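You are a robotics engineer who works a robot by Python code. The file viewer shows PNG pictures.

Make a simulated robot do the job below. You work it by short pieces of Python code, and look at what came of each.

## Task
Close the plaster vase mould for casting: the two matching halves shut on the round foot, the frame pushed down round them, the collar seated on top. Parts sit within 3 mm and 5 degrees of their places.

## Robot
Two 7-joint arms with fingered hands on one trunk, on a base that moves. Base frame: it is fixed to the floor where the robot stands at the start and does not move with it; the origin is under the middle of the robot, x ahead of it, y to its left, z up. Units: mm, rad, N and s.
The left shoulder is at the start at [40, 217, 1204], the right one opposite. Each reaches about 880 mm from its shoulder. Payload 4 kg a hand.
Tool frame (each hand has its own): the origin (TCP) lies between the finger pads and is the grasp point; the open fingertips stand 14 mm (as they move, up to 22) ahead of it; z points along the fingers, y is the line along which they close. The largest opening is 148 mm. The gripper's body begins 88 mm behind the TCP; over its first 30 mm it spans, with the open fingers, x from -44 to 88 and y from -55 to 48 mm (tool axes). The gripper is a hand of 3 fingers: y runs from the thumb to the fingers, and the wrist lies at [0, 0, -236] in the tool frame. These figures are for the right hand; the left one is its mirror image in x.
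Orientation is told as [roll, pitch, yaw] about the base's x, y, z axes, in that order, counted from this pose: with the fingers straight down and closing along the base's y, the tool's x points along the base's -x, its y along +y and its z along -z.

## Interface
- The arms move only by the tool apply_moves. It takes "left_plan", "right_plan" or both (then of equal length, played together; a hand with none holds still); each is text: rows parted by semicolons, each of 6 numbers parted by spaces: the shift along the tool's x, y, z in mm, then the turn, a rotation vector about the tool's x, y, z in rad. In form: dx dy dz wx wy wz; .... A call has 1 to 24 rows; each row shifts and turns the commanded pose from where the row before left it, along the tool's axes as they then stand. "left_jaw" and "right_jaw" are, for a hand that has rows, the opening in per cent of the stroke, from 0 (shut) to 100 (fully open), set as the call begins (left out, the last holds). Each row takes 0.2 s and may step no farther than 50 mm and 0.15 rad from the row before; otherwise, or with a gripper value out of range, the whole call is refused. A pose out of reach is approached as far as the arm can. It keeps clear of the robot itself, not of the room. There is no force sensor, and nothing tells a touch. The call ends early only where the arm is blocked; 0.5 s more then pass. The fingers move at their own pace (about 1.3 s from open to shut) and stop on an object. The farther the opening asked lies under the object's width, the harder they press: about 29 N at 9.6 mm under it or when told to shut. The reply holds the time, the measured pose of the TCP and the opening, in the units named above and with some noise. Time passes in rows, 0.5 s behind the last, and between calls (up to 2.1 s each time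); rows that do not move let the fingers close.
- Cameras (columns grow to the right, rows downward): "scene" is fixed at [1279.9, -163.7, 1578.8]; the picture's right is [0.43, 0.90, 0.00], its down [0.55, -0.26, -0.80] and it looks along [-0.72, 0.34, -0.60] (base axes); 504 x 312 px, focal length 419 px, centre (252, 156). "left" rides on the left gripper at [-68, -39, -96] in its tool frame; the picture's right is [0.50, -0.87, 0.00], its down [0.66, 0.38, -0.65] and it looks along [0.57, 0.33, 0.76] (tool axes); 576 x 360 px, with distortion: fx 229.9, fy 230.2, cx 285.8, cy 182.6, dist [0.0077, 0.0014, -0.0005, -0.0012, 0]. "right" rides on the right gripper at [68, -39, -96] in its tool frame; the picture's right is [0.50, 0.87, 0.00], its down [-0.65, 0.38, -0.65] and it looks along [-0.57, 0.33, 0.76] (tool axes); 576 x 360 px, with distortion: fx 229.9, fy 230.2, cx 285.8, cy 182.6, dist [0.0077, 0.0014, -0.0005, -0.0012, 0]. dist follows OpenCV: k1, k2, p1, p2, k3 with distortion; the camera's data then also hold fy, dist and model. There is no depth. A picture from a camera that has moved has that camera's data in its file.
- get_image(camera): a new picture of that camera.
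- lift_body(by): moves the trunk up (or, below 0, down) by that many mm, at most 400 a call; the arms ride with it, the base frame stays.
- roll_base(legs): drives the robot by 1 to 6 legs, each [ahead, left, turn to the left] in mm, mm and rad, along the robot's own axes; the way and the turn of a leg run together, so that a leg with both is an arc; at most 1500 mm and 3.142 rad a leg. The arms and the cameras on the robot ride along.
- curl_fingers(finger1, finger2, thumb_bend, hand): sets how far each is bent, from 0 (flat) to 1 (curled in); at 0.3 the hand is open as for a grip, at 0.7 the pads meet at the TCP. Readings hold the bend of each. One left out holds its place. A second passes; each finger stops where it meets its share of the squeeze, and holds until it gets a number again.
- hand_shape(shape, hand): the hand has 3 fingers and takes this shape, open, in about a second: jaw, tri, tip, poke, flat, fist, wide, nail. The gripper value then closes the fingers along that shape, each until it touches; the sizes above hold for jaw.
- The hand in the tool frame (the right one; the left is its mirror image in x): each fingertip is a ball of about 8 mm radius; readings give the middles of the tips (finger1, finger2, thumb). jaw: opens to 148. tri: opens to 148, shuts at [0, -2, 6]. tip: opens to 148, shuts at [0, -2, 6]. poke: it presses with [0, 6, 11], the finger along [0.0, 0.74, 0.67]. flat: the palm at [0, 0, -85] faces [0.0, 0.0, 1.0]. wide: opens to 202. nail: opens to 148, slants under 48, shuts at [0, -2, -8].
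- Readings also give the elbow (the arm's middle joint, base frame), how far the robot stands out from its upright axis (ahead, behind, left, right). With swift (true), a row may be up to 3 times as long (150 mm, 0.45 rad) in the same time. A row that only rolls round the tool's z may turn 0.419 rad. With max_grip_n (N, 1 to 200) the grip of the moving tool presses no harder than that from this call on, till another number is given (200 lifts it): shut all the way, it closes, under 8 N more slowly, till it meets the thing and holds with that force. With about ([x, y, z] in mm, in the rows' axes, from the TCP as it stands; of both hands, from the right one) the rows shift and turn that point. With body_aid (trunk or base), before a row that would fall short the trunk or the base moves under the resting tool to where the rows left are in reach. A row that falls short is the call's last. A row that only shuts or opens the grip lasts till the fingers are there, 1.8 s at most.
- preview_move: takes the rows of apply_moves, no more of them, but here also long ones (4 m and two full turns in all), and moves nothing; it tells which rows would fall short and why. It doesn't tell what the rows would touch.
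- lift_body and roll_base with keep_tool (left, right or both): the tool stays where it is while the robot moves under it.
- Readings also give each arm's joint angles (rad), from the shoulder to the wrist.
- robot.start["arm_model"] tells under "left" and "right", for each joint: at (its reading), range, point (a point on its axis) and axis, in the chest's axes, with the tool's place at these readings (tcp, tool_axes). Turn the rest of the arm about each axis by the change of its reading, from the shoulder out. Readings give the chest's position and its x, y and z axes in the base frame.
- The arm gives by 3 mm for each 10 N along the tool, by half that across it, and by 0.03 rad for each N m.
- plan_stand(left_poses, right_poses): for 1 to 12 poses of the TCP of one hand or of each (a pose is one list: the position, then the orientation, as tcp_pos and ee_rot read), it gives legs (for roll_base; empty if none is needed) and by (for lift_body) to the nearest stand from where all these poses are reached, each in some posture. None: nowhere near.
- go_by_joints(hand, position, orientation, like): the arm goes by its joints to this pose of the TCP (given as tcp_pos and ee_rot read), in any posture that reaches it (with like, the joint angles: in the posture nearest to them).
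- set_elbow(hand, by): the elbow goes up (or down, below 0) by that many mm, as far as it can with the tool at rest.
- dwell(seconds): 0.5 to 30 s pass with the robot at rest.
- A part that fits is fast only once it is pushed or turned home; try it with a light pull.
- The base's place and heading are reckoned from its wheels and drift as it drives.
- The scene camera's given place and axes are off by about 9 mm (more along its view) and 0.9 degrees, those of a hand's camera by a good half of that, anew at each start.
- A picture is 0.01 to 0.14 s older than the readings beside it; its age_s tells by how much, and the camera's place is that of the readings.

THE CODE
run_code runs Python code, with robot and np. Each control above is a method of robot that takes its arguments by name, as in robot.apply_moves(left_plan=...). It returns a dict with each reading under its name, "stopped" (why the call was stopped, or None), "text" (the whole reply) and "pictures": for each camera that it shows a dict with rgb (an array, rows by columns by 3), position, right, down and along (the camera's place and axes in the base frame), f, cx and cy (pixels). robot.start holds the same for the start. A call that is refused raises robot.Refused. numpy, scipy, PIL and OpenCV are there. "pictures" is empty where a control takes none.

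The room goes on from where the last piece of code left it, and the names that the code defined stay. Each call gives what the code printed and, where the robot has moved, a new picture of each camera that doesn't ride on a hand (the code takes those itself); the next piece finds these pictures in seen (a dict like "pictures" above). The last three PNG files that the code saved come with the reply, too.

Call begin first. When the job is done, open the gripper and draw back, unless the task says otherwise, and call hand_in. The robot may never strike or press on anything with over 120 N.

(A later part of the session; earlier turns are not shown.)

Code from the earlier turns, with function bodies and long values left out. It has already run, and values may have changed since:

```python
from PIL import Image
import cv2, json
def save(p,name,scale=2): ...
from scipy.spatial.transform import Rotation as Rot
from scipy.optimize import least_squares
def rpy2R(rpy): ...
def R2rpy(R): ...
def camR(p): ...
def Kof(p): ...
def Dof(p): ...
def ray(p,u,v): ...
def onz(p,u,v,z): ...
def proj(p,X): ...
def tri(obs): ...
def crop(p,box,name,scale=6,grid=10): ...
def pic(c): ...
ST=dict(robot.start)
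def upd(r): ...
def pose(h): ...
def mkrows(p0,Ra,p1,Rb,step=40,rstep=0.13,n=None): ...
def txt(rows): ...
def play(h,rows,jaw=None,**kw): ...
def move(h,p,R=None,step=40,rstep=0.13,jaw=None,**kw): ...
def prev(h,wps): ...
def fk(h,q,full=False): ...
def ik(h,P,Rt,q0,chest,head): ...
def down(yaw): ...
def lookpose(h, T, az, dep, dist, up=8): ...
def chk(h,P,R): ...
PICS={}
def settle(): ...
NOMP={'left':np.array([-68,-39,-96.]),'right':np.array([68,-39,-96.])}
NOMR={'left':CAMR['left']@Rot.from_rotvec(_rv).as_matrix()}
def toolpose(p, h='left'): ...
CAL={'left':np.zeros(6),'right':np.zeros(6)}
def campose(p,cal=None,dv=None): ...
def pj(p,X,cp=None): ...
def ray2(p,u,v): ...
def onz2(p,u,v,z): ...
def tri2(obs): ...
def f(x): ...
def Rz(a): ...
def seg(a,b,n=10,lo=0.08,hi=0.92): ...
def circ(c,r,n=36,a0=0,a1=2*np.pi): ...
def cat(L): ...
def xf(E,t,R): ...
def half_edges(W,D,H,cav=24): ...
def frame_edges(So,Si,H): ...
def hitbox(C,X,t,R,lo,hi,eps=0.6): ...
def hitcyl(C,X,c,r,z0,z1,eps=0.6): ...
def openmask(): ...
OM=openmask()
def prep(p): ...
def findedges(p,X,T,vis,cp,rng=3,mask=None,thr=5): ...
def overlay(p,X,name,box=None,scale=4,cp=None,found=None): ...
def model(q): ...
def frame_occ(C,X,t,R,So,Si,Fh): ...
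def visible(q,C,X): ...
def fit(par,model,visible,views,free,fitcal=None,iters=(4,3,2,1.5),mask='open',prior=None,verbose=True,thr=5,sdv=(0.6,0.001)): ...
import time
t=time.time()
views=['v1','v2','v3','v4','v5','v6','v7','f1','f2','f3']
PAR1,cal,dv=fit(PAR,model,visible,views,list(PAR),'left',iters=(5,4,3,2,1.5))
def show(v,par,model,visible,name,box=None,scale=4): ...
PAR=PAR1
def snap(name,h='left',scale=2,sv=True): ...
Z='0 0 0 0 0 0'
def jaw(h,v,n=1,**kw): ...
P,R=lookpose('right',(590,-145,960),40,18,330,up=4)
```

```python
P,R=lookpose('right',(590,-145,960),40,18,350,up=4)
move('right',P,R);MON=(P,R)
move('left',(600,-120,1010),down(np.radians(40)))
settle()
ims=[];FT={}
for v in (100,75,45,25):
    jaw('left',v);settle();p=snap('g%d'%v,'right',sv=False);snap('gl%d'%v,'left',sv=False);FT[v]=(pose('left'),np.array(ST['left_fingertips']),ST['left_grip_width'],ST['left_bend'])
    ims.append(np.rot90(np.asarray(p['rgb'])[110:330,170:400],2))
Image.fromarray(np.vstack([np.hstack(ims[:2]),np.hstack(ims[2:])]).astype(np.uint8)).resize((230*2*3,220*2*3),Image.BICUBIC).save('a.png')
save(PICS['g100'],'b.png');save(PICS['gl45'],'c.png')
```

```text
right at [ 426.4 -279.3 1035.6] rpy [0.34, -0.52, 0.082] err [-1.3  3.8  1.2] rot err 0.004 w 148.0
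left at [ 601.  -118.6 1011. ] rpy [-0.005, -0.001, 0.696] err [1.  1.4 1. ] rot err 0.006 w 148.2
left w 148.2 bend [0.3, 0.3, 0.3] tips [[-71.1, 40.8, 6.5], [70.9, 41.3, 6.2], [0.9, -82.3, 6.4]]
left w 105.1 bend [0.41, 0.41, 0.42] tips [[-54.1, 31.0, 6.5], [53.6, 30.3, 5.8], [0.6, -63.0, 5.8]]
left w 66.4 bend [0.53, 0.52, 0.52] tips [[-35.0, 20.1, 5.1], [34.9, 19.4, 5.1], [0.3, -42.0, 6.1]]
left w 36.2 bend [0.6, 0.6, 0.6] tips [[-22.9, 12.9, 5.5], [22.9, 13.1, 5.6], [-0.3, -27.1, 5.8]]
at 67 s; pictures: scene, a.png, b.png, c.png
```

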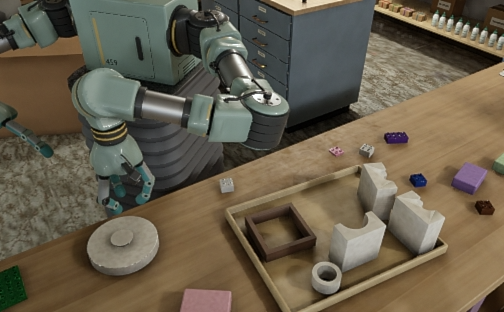

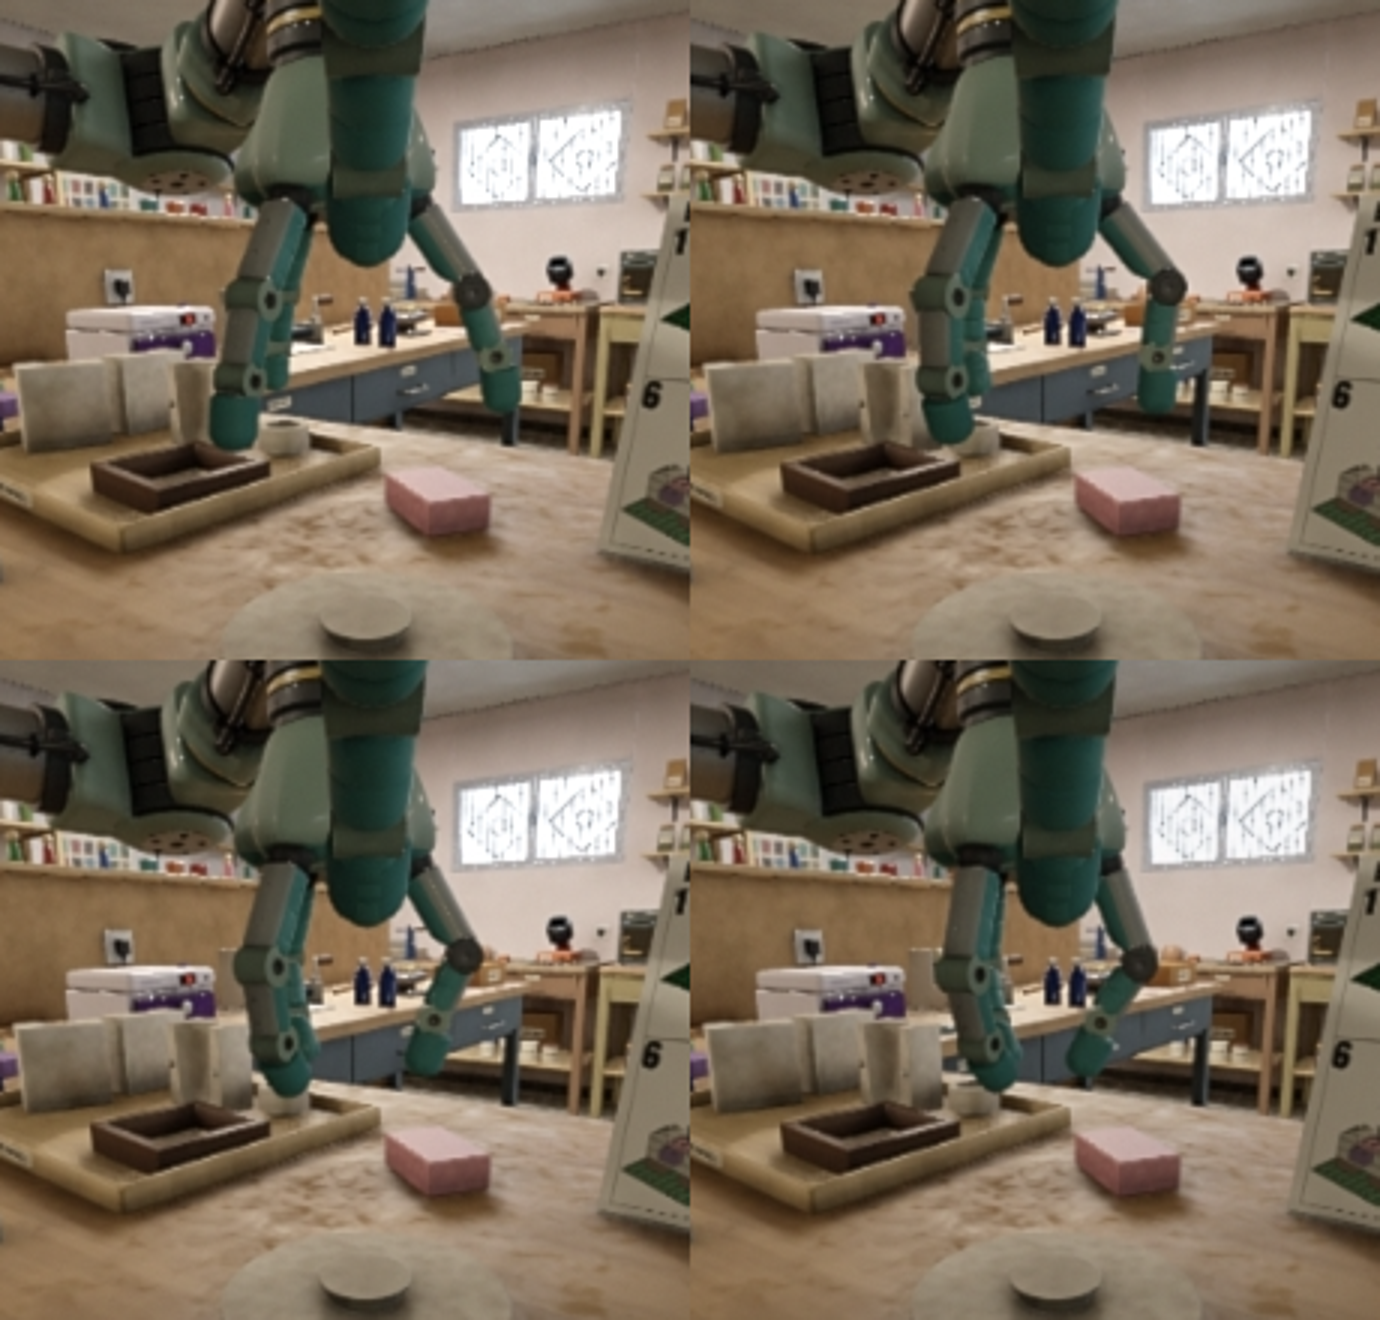

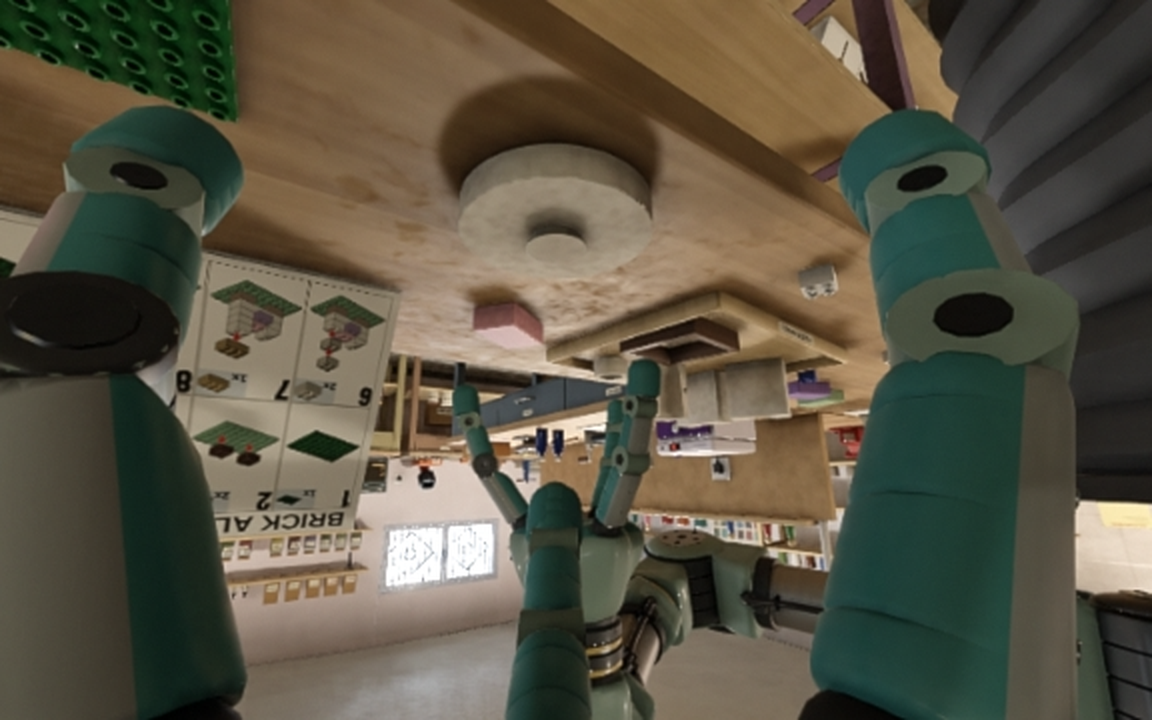

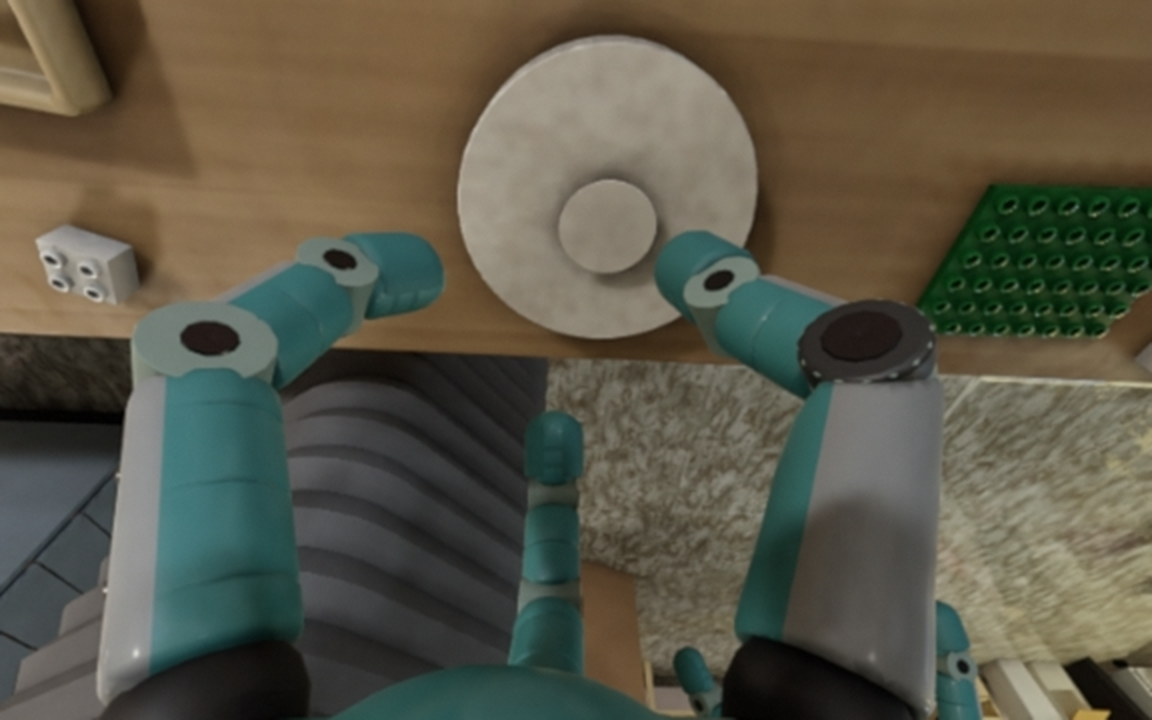

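```python
def local(o,X,q=None):
    q=q or PAR;return ((np.array(X)-[q[o+'x'],q[o+'y'],q['zt']+q['H']])@Rz(q[o+'a'])).round(1)
def onface(o,v,u,w,off=0):
    C,d=ray2(PICS[v],u,w);n=Rz(PAR[o+'a'])[:,1];p0=np.array([PAR[o+'x'],PAR[o+'y'],0])+off*n
    return local(o,C+d*((p0-C)@n)/(d@n))
for ob in [[('v2',303.3,149.2),('v3',303.7,95.5),('v4',268,100),('v5',322.5,150)],[('v2',363.8,152.5),('v3',376.3,97),('v4',310.5,34),('v5',346.3,179)]]:
    X,e=tri2([(PICS[v],u,w) for v,u,w in ob]);print('socket',local('C',X),e)
print('socket rim',[onface('C','v2',*uv) for uv in [(295.5,149),(311,150),(303,144),(303.5,154.3)]])
print('cavity C',[onface('C','v2',*uv) for uv in [(309.5,108),(339.5,110.5),(300.5,122),(355,127),(355,136),(321.5,142.5),(342.3,143.8),(324,160.5),(348,162),(358.5,162.5),(313,161),(359,167)]])
for ob in [[('v2',190.7,138.5),('v3',175,86.5),('v4',217,170),('v5',263,63)],[('v2',252.5,157.5),('v3',248,111),('v4',257,146),('v5',285,126)]]:
    X,e=tri2([(PICS[v],u,w) for v,u,w in ob]);print('peg',local('B',X),e)
print('cavity B',[onface('B','v2',*uv) for uv in [(217.5,102.7),(250,114.5),(234,146.5),(231.5,161),(242,167.5)]])
# fingertip check of left camera calibration
for v in (100,45):
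    p=PICS['gl%d'%v];t,R=toolpose(p);overlay(p,FT[v][1]@R.T+t,'a.png' if v==100 else 'b.png',(50,50,500,300),3)
```

```text
socket [-31.1   0.3 -22.7] [[0.0, -0.3], [0.3, 0.5], [-0.4, 0.2], [-0.1, 0.0]]
socket [ 31.4   0.1 -23.3] [[0.1, -0.5], [0.1, 0.6], [-0.2, 0.5], [0.1, 0.1]]
socket rim [array([-39. ,  -0. , -22.2]), array([-23.3,   0. , -22. ]), array([-31. ,  -0. , -30.5]), array([-31.3,   0. , -15.1])]
cavity C [array([-19.7,  -0. , -98. ]), array([ 17.3,   0. , -96.9]), array([-32. ,   0. , -68.2]), array([ 30.4,  -0. , -65.2]), array([ 27.1,   0. , -48.8]), array([-11.4,   0. , -34.6]), array([ 10.7,  -0. , -34.4]), array([-11.6,  -0. ,  -7.9]), array([12.1, -0. , -7.6]), array([22.5,  0. , -7.6]), array([-22.5,  -0. ,  -6.4]), array([21.7, -0. , -1.5])]
peg [-30.7   4.3 -21.7] [[0.5, -0.1], [-0.3, -1.0], [-0.7, -0.4], [-2.0, 1.2]]
peg [ 31.4   4.2 -21.8] [[1.1, -0.0], [-1.4, 1.4], [-1.5, -1.3], [-0.8, 0.6]]
cavity B [array([-19.5,  -0. , -98.5]), array([ 20.8,   0. , -98.6]), array([ 10. ,  -0. , -33.4]), array([ 10.6,   0. , -12. ]), array([21.9,  0. , -7.4])]
at 67 s; pictures: a.png, b.png
```

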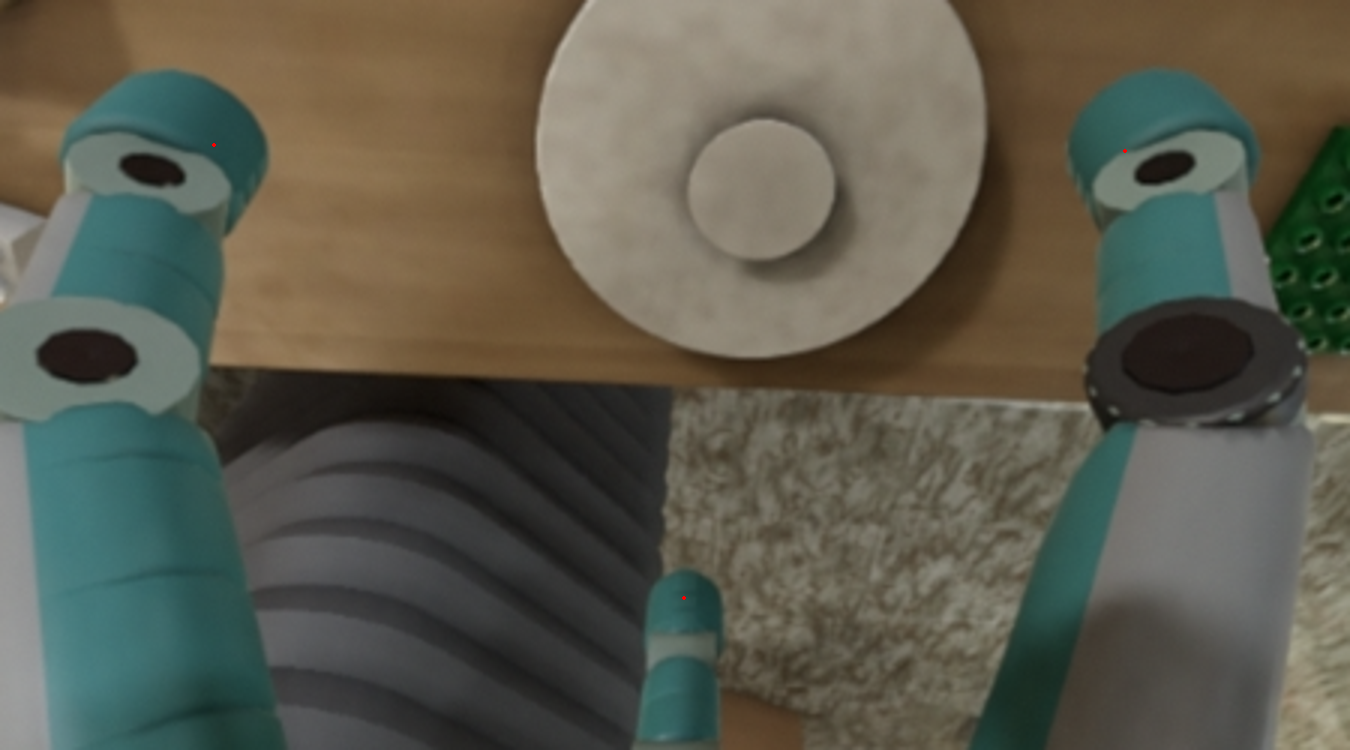

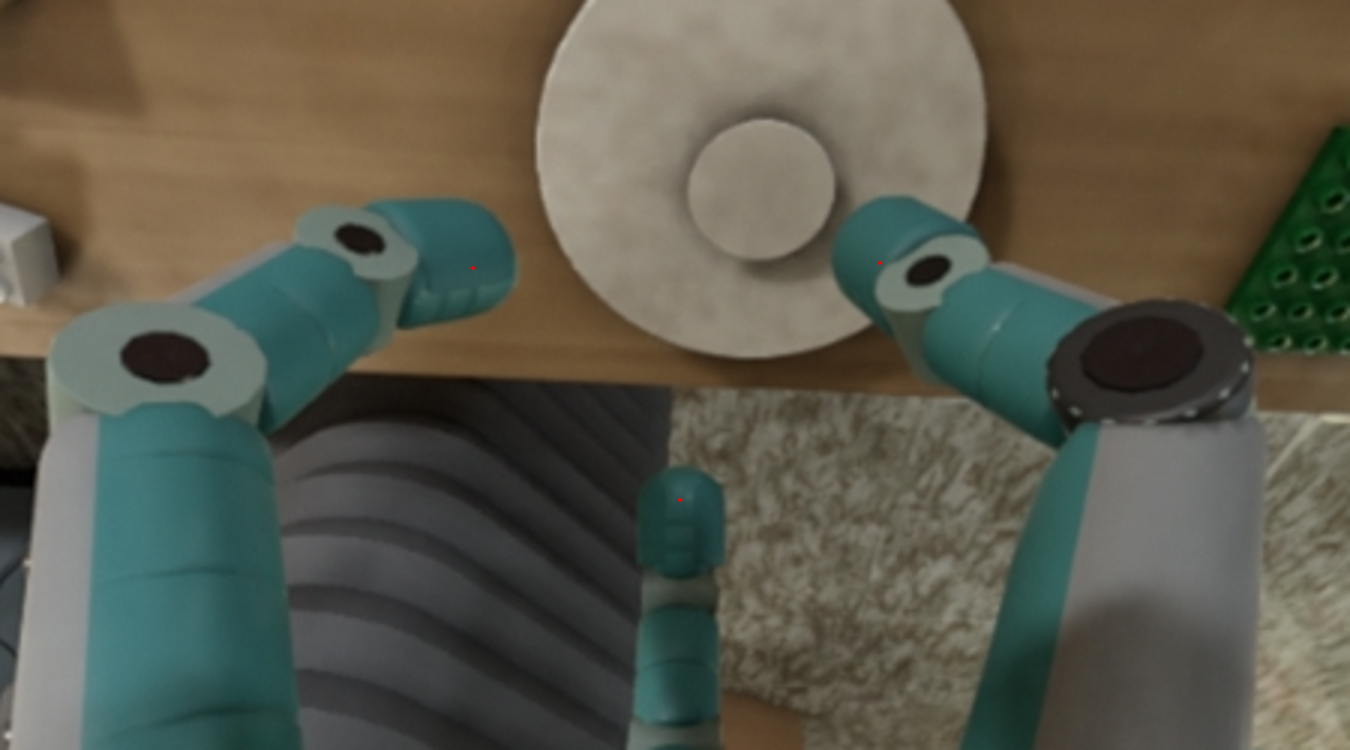

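```python
print('card corner',onz2(PICS['f1'],53,106,862))
def est(h):
    p=pic(h);p['tcp']=pose(h);return toolpose(p,h)
def step(h,dp=(0,0,0),dr=(0,0,0),step=40,rstep=0.1,jaw=None,Rcur=None,**kw):
    # relative move given in base axes
    p0,Ra=pose(h)
    if Rcur is not None:Ra=Rcur
    return play(h,mkrows(p0,Ra,p0+np.array(dp,float),Rot.from_rotvec(dr).as_matrix()@Ra,step,rstep),jaw,**kw)
def goto(h,P,R,stp=40,rstep=0.12,tol=0.9,n=2,quiet=False,**kw):
    P=np.array(P,float);p0,Ra=est(h)
    r=play(h,mkrows(p0,Ra,P,R,stp,rstep),**kw)
    for i in range(n+1):
        if r.get('stopped'):break
        settle();p0,Ra=est(h);e=P-p0;er=Rot.from_matrix(R@Ra.T).as_rotvec()
        if i==n or (np.linalg.norm(e)<tol and np.linalg.norm(er)<0.003) or np.linalg.norm(e)>12:break
        r=play(h,mkrows(p0,Ra,p0+0.8*e,Rot.from_rotvec(0.8*er).as_matrix()@Ra,stp,rstep))
    p0,Ra=est(h)
    if not quiet:print(h,'at',p0.round(1),'err',(p0-P).round(1),'rot err',Rot.from_matrix(Ra@R.T).as_rotvec().round(3),'elbow',np.round(ST[h+'_elbow']),'q',ST[h+'_joint angles'])
    return r
def grasp_pose(o,depth):
    a=PAR[o+'a'];P=np.array([PAR[o+'x'],PAR[o+'y'],PAR['zt']+PAR['H']-depth+6])-12.5*Rz(a)[:,1]
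    return P,down(a)
Pg,Rg=grasp_pose('C',10.5);print(Pg)
move('left',(620,-60,1080),down(0.3),jaw=70)
move('left',(800,400,1080),Rg)
goto('left',Pg+[0,0,45],Rg)
snap('c1')
```

```text
card corner [ 827.23 -177.39  862.  ]
[853.697 453.798 961.3  ]
left at [ 621.2  -60.7 1080.4] rpy [0.0, -0.001, 0.3] err [ 1.2 -0.7  0.4] rot err 0.001 w 102.3
left at [ 796.3  399.3 1081. ] rpy [0.004, 0.002, 0.021] err [-3.7 -0.7  1. ] rot err 0.009 w 102.5
left at [ 854.5  453.9 1005.8] err [ 0.8  0.1 -0.5] rot err [ 0.    -0.001 -0.003] elbow [ 569.  462. 1224.] q [1.265, 1.744, -1.22, 1.059, -2.215, 2.004, -2.091]
at 75 s; pictures: scene, c1.png
```

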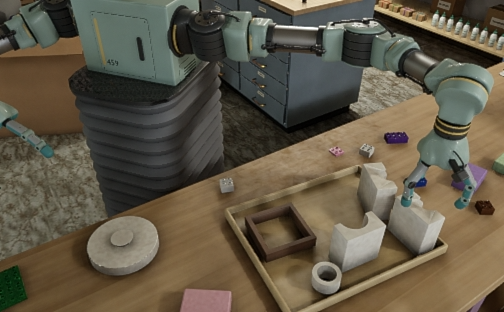

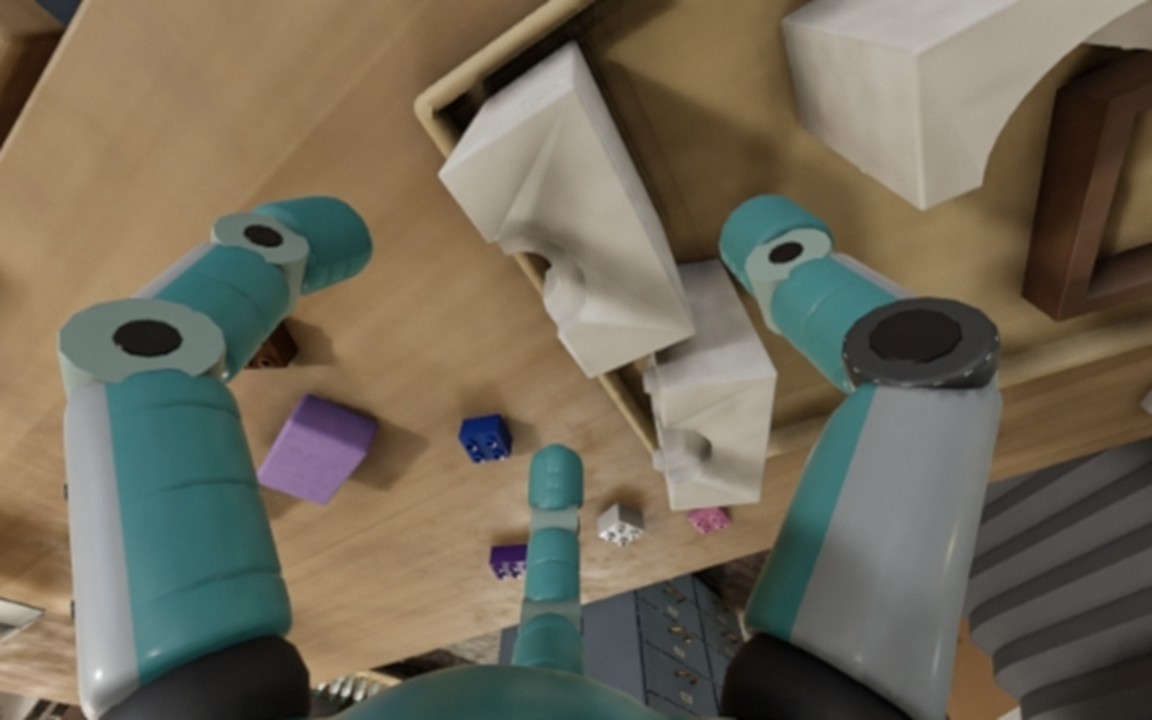

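```python
def fmask(p,rad=13.5):
    h=p['h'];C=NOMP[h]+CAL[h][:3];R=NOMR[h]@Rot.from_rotvec(CAL[h][3:]).as_matrix()
    m=np.zeros((360,576),np.uint8)
    sph=np.array([[np.cos(a)*np.cos(b),np.sin(a)*np.cos(b),np.sin(b)] for a in np.linspace(0,6.28,12) for b in np.linspace(-1.57,1.57,7)])
    for t in p['tips']:
        r=np.hypot(t[0],t[1]);u=np.array([t[0],t[1],0])/r
        pts=[u*36+[0,0,-85],u*(67-(82-r)*0.12)+[0,0,-46],t+[0,0,-3]]
        for a,b in zip(pts[:-1],pts[1:]):
            X=np.vstack([a+rad*sph,b+rad*sph]);X=X[((X-C)@R)[:,2]>3]
            uv=np.clip(pj(p,X,(C,R)),-2000,2000);cv2.fillConvexPoly(m,cv2.convexHull(uv.astype(np.int32)),1)
    m[325:]=1
    return m>0
for n in ['c1','gl100','gl45']:PICS[n]['mask']=fmask(PICS[n])
a=np.asarray(PICS['c1']['rgb']).copy();a[PICS['c1']['mask']]//=2;Image.fromarray(a.astype(np.uint8)).save('b.png')
views=['v1','v2','v3','v4','v5','v6','v7','f1','f2','f3','c1','gl100']
PAR1,cal,dv=fit(PAR,model,visible,views,list(PAR),'left',iters=(3,2,1.5));print(dv[-2:])
show('c1',PAR1,model,visible,'a.png',(200,0,576,270),4)
```

```text
n [253, 155, 220, 154, 202, 245, 172, 104, 112, 112, 139, 105] rms px 0.23
{'W': (95.5, 0.2), 'D': (47.5, 0.1), 'H': (98.9, 0.3), 'zt': (866.7, 1.0), 'Bx': (741.6, 0.3), 'By': (456.9, 0.3), 'Ba': (-0.328, 0.003), 'Cx': (853.6, 0.3), 'Cy': (466.2, 0.4), 'Ca': (0.013, 0.002), 'Ax': (817.2, 0.3), 'Ay': (293.3, 0.3), 'Aa': (1.563, 0.003), 'Fx': (714.1, 0.4), 'Fy': (182.0, 0.5), 'Fa': (-0.056, 0.003), 'So': (121.6, 0.3), 'Si': (99.3, 0.3), 'Fh': (26.4, 0.3), 'Kx': (870.7, 0.4), 'Ky': (200.9, 0.5), 'Kz': (899.7, 1.0), 'Kr': (29.1, 0.1), 'Kri': (19.4, 0.1), 'Kl': (26.9, 0.3), 'Px': (590.4, 0.4), 'Py': (-144.6, 0.4), 'Pz': (885.3, 1.0), 'Pr': (74.9, 0.4), 'bz': (895.9, 1.0), 'br': (23.9, 0.1), 'z0': (862.3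, 1.1)}
cal [0.8687, -7.573, -5.252, 0.0043, -0.0044, 0.0003] sd [0.5002, 0.4589, 1.2323, 0.0007, 0.0013, 0.0014]
[[-0.4   -0.005  0.695  0.     0.     0.001]
 [-0.202  0.184  0.22   0.    -0.    -0.   ]]
at 75 s; pictures: b.png, a.png
```

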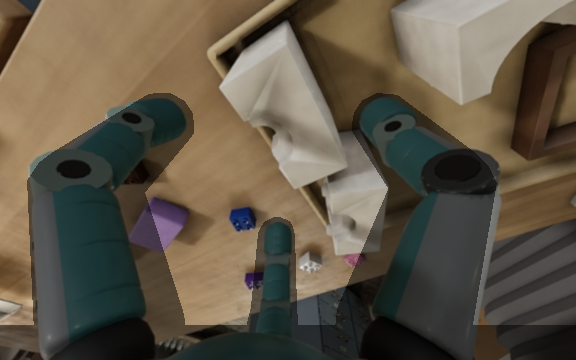

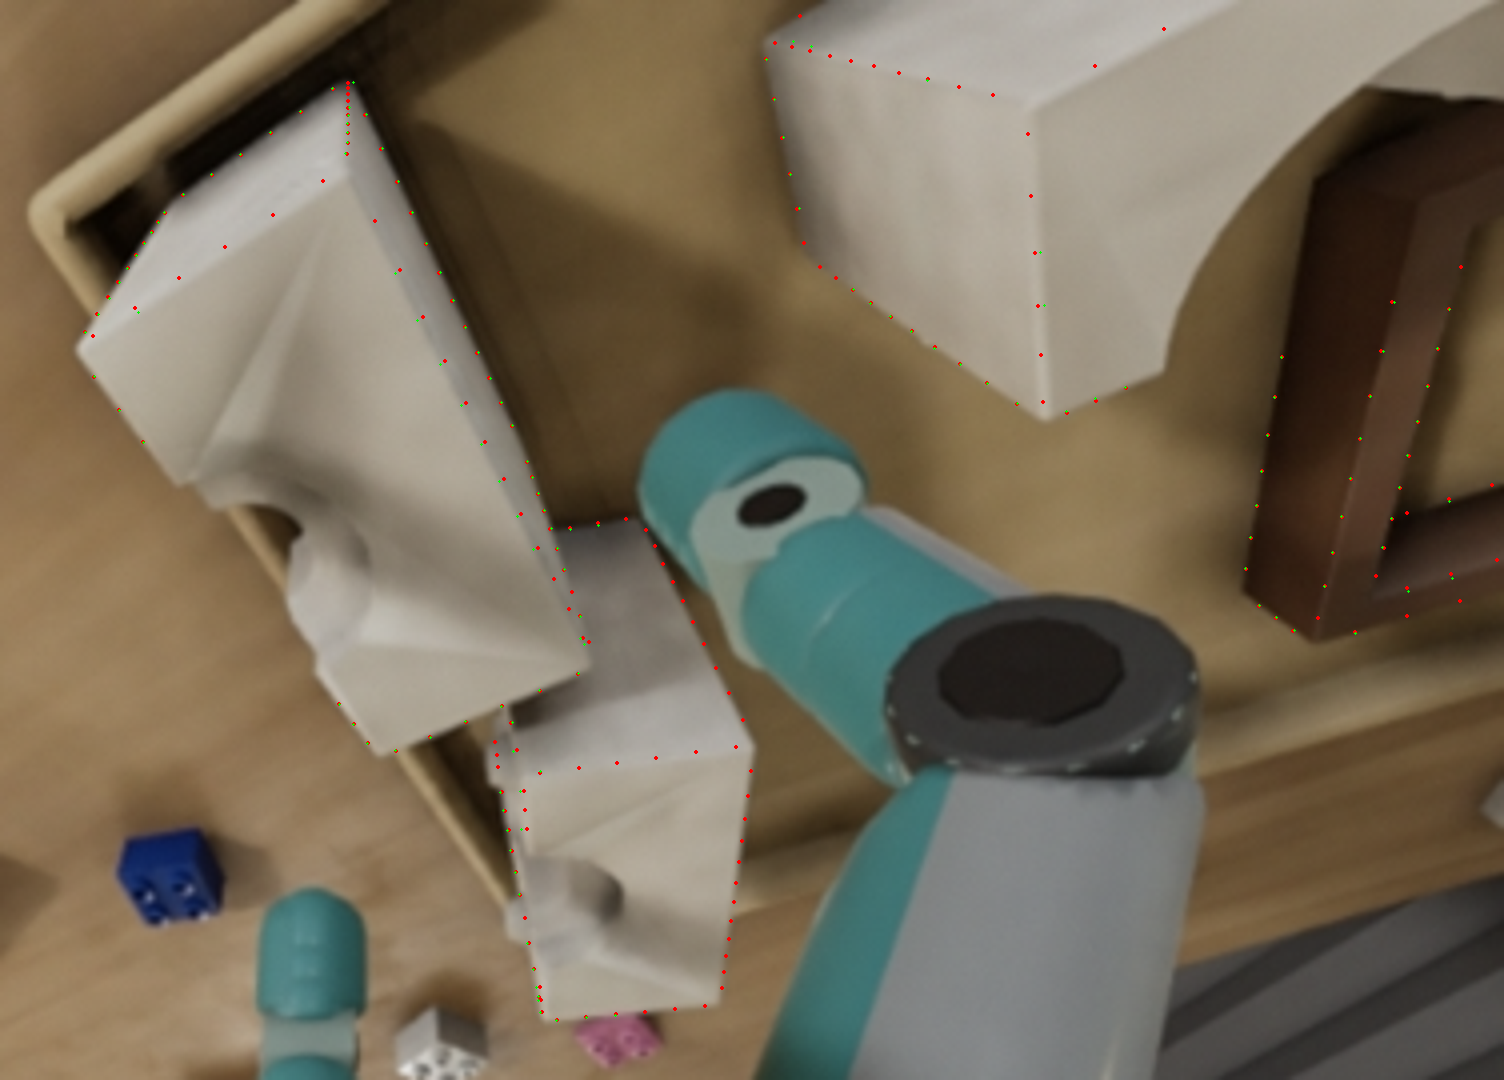

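```python
CAL['left']=cal.copy();PAR=PAR1
Pg,Rg=grasp_pose('C',10.5)
goto('left',Pg,Rg,stp=15)
jaw('left',56);snap('c2')
jaw('left',0,n=3);settle();print(ST['left_fingertips'],ST['left_grip_width'],est('left')[0])
p=snap('c3');p['mask']=fmask(p)
```

```text
left at [854.1 453.3 960.9] err [ 0.3 -0.3 -0.2] rot err [ 0.001  0.001 -0.   ] elbow [ 575.  461. 1219.] q [1.279, 1.74, -1.401, 1.061, -2.033, 1.799, -1.991]
left w 80.5 bend [0.48, 0.48, 0.48] tips [[-42.3, 23.9, 6.0], [42.1, 23.5, 5.8], [0.0, -48.5, 6.6]]
left w 54.7 bend [0.66, 0.65, 0.52] tips [[-13.1, 17.3, 0.4], [14.6, 16.7, 0.3], [0.0, -41.4, 6.2]]
[[-3.0, 6.2, -3.0], [6.1, 8.8, -3.3], [-0.3, -29.6, 4.2]] 77.4 [852.974 452.328 965.302]
at 82 s; pictures: scene, c2.png, c3.png
```

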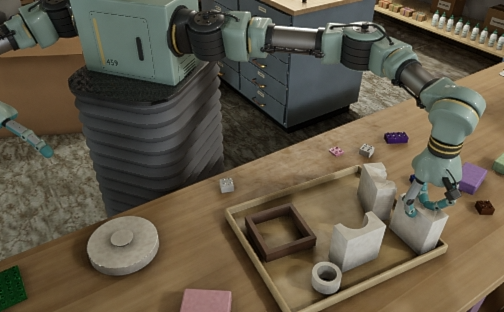

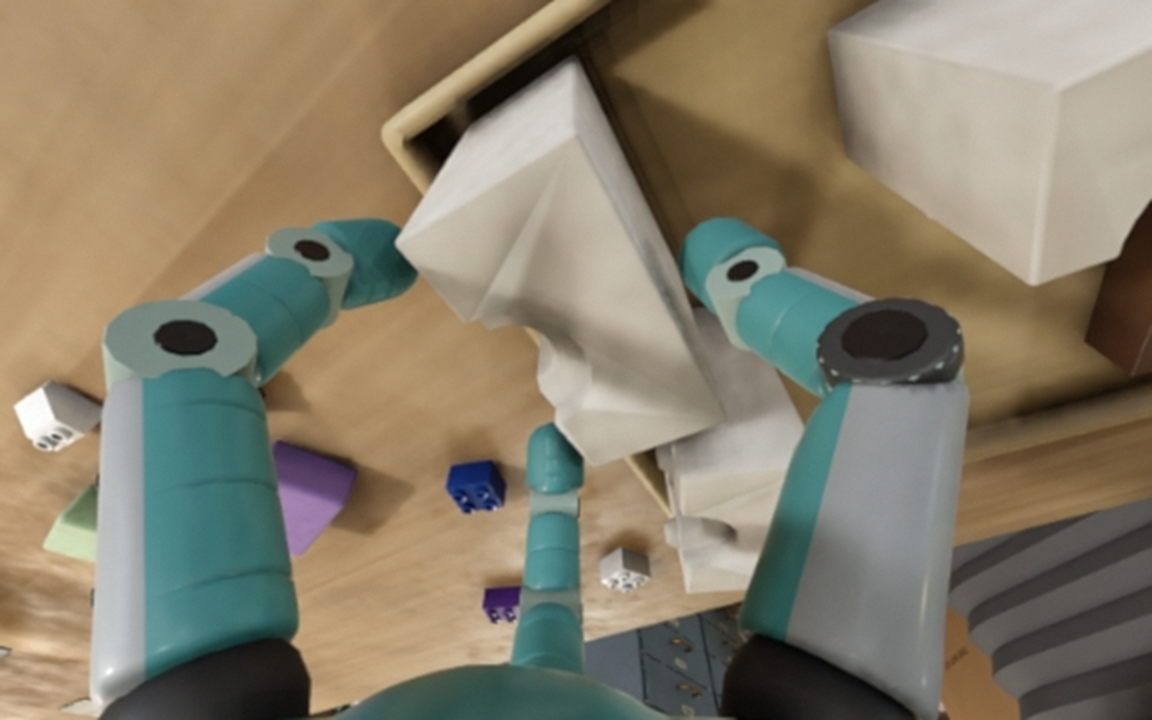

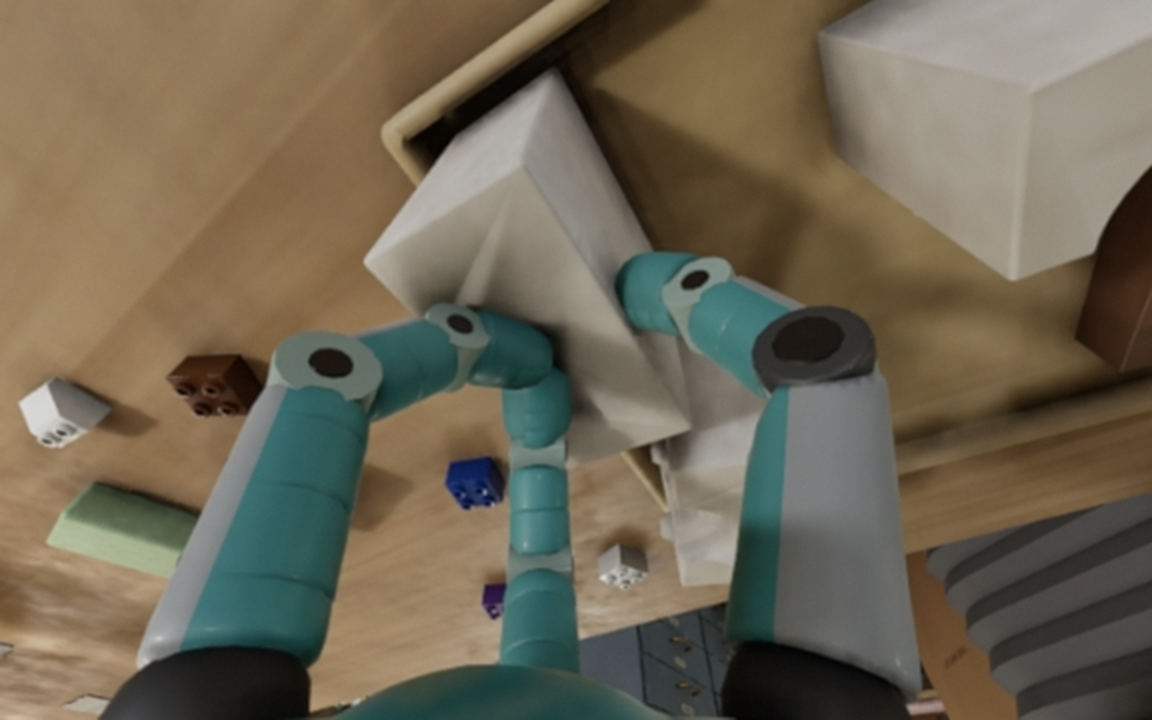

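```python
def half_model(q):
    return xf(half_edges(PAR['W'],PAR['D'],PAR['H']),np.array([q['x'],q['y'],q['z']]),Rot.from_rotvec([q['rx'],q['ry'],0]).as_matrix()@Rz(q['a']))
def half_vis(q,C,X):
    return ~hitbox(C,X,np.array([q['x'],q['y'],q['z']]),Rot.from_rotvec([q['rx'],q['ry'],0]).as_matrix()@Rz(q['a']),(-PAR['W']/2,-PAR['D'],0),(PAR['W']/2,0,PAR['H']),0.3)
q=dict(x=PAR['Cx'],y=PAR['Cy'],z=PAR['zt'],rx=-0.12,ry=0,a=PAR['Ca'])
q1,_,_=fit(q,half_model,half_vis,['c3'],list(q),iters=(8,6,4,2),prior=dict(z=1,rx=.2,ry=.05,a=.1))
show('c3',q1,half_model,half_vis,'a.png',(160,0,450,270),4)
print(ST['left_bend'])
r=upd(robot.curl_fingers(thumb_bend=0.52,hand='left'));print(ST['left_fingertips'],ST['left_bend'],ST['left_tcp_pos'])
r=upd(robot.curl_fingers(thumb_bend=0.45,hand='left'));print(ST['left_fingertips'],ST['left_bend'],ST['left_tcp_pos'])
p=snap('c4');p['mask']=fmask(p)
```

```text
n [53] rms px 0.28
{'x': (852.0, 0.6), 'y': (471.3, 0.6), 'z': (866.7, 0.6), 'rx': (-0.056, 0.003), 'ry': (-0.009, 0.003), 'a': (0.025, 0.004)}
[0.74, 0.72, 0.39]
[[-4.4, -3.0, -4.6], [6.4, -0.2, -4.7], [-0.1, -39.8, 3.9]] [0.76, 0.74, 0.42] [853.8, 453.0, 962.1]
[[-4.0, -5.0, -4.5], [5.5, -1.2, -3.9], [-0.7, -43.7, 1.0]] [0.76, 0.74, 0.4] [854.7, 454.3, 962.6]
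at 85 s; pictures: scene, a.png, c4.png
```

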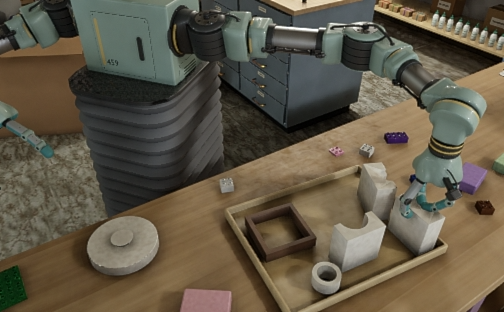

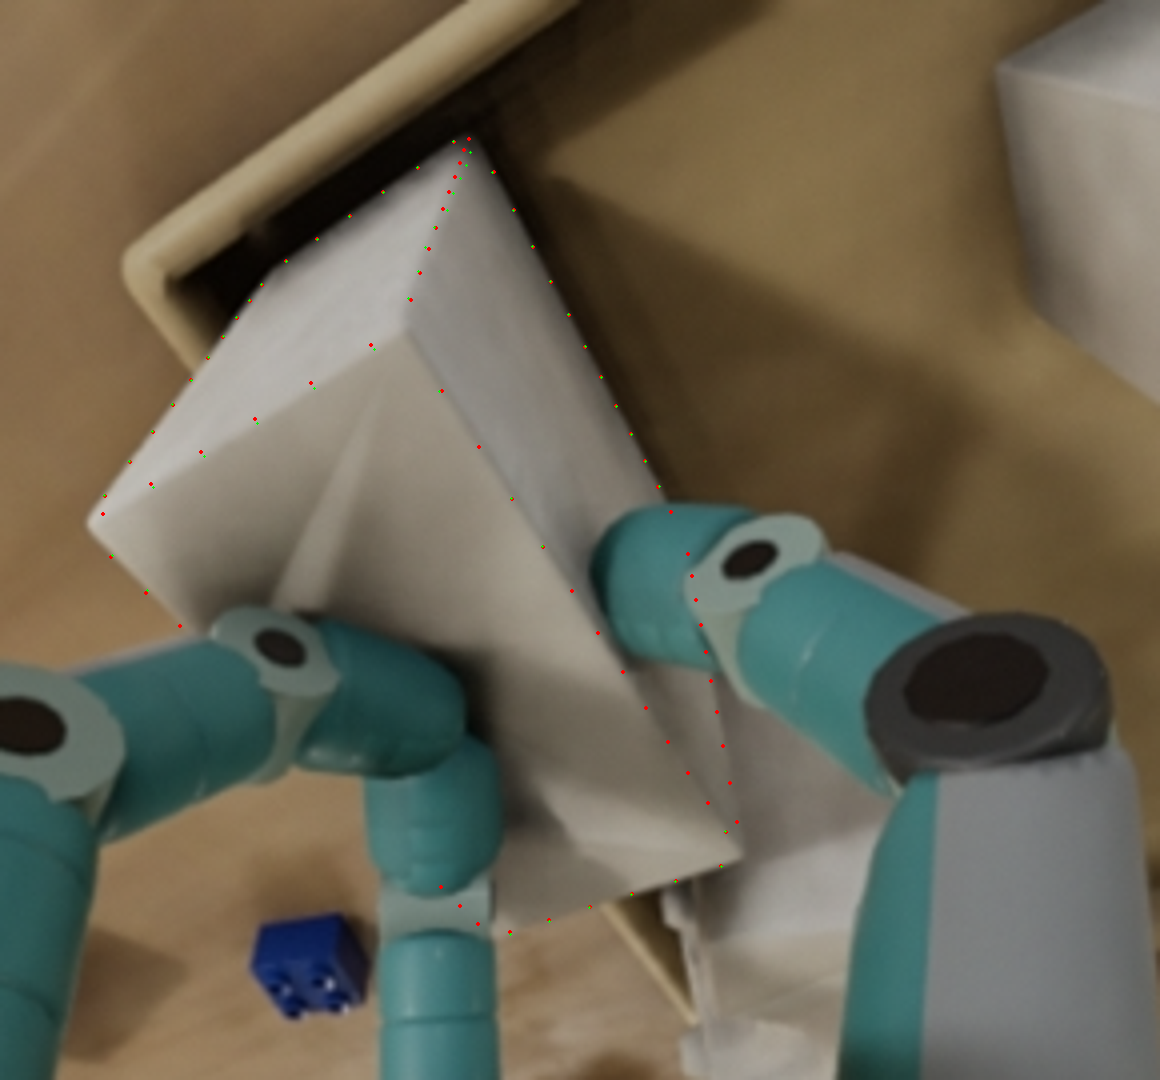

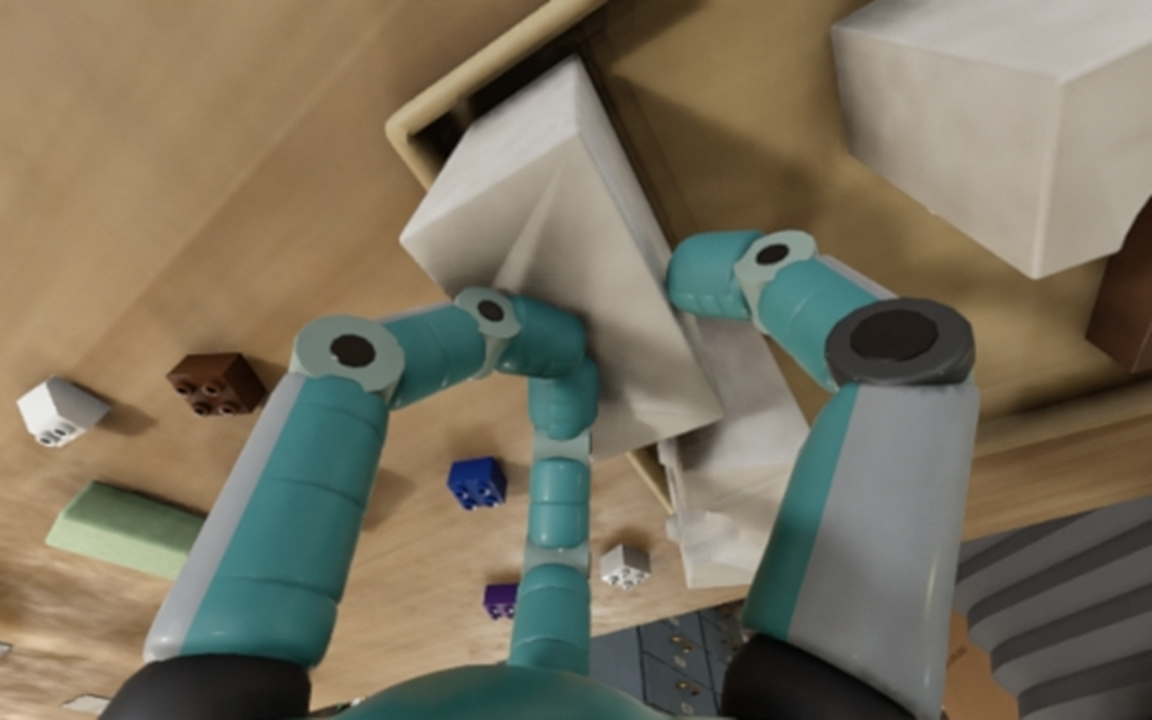

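```python
r=upd(robot.curl_fingers(thumb_bend=0.3,hand='left'));print(ST['left_fingertips'],ST['left_bend'],ST['left_tcp_pos'])
step('left',(0,2,6),step=3);print(ST['left_fingertips'])
step('left',(0,0,34),step=10);print(ST['left_fingertips'])
jaw('left',70);settle()
p=snap('c5');p['mask']=fmask(p)
q=dict(x=PAR['Cx'],y=PAR['Cy'],z=PAR['zt'],rx=0,ry=0,a=PAR['Ca'])
q1,_,_=fit(q,half_model,half_vis,['c5'],list(q),iters=(6,4,2),prior=dict(z=1,rx=.1,ry=.05,a=.1))
```

```text
[[-4.0, -5.0, -4.5], [5.5, -1.2, -3.9], [0.0, -84.3, 5.3]] [0.76, 0.74, 0.32] [854.7, 454.3, 962.6]
[[-2.7, -5.3, -6.1], [5.5, -1.2, -3.9], [0.6, -81.5, 6.0]]
[[-2.7, -5.3, -6.1], [5.5, -1.2, -3.9], [0.6, -81.5, 6.0]]
left w 102.6 bend [0.42, 0.42, 0.42] tips [[-52.0, 29.3, 5.8], [51.0, 30.1, 6.1], [-0.3, -59.7, 5.8]]
n [74] rms px 0.28
{'x': (853.4, 0.6), 'y': (466.2, 0.6), 'z': (866.0, 0.6), 'rx': (-0.011, 0.003), 'ry': (-0.008, 0.003), 'a': (0.009, 0.003)}
at 90 s; pictures: scene, c5.png
```

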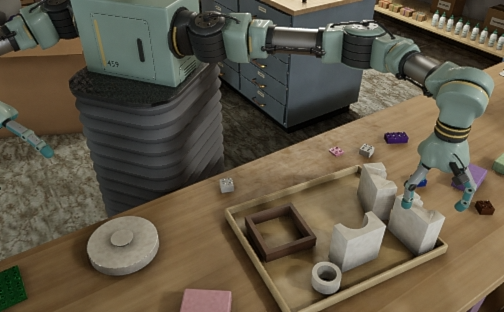

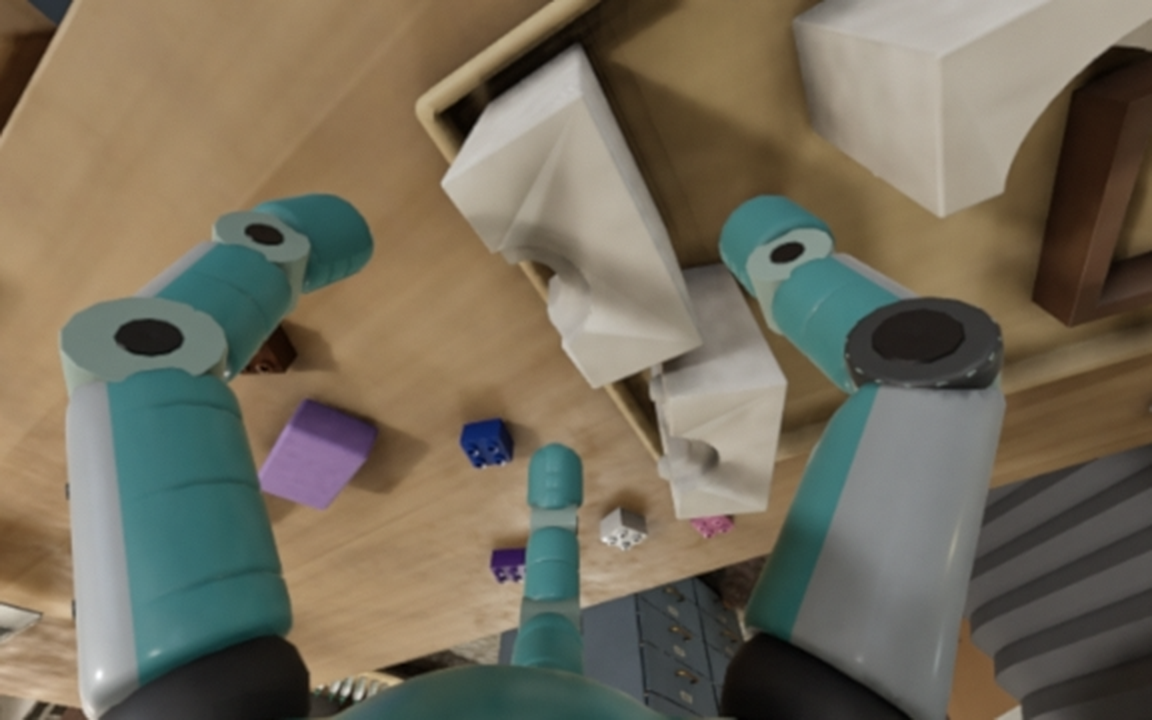

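```python
def grasp_pose2(o,depth,off=38.2):
    a=PAR[o+'a'];P=np.array([PAR[o+'x'],PAR[o+'y'],PAR['zt']+PAR['H']-depth+6])-off*Rz(a)[:,1]
    return P,down(a+np.pi)
Pg,Rg=grasp_pose2('C',20)
move('left',Pg+[0,0,75],down(1.6),jaw=58,rstep=0.14)
goto('left',Pg+[0,0,50],Rg,rstep=0.14)
p=snap('c6');p['mask']=fmask(p)
q=dict(x=PAR['Cx'],y=PAR['Cy'],z=PAR['zt'],rx=0,ry=0,a=PAR['Ca'])
q1,_,_=fit(q,half_model,half_vis,['c5','c6'],['x','y','a'],iters=(4,2),prior=dict(z=1,rx=.1,ry=.05,a=.1))
print(ST['left_fingertips'])
```

```text
left at [ 854.9  428.8 1026.3] rpy [0.004, 0.0, 1.606] err [ 0.8  0.8 -0.3] rot err 0.007 w 85.2
left at [ 854.4  427.9 1001.8] err [ 0.3 -0.1  0.2] rot err [ 0.003 -0.001 -0.005] elbow [ 574.  458. 1208.] q [1.499, 1.724, -1.374, 1.136, -2.325, 2.082, 1.087]
n [67, 48] rms px 0.32
{'x': (853.3, 0.4), 'y': (466.4, 0.4), 'a': (0.01, 0.002)}
[[-43.9, 25.1, 5.5], [44.7, 25.2, 5.7], [0.3, -50.8, 6.1]]
at 98 s; pictures: scene, c6.png
```

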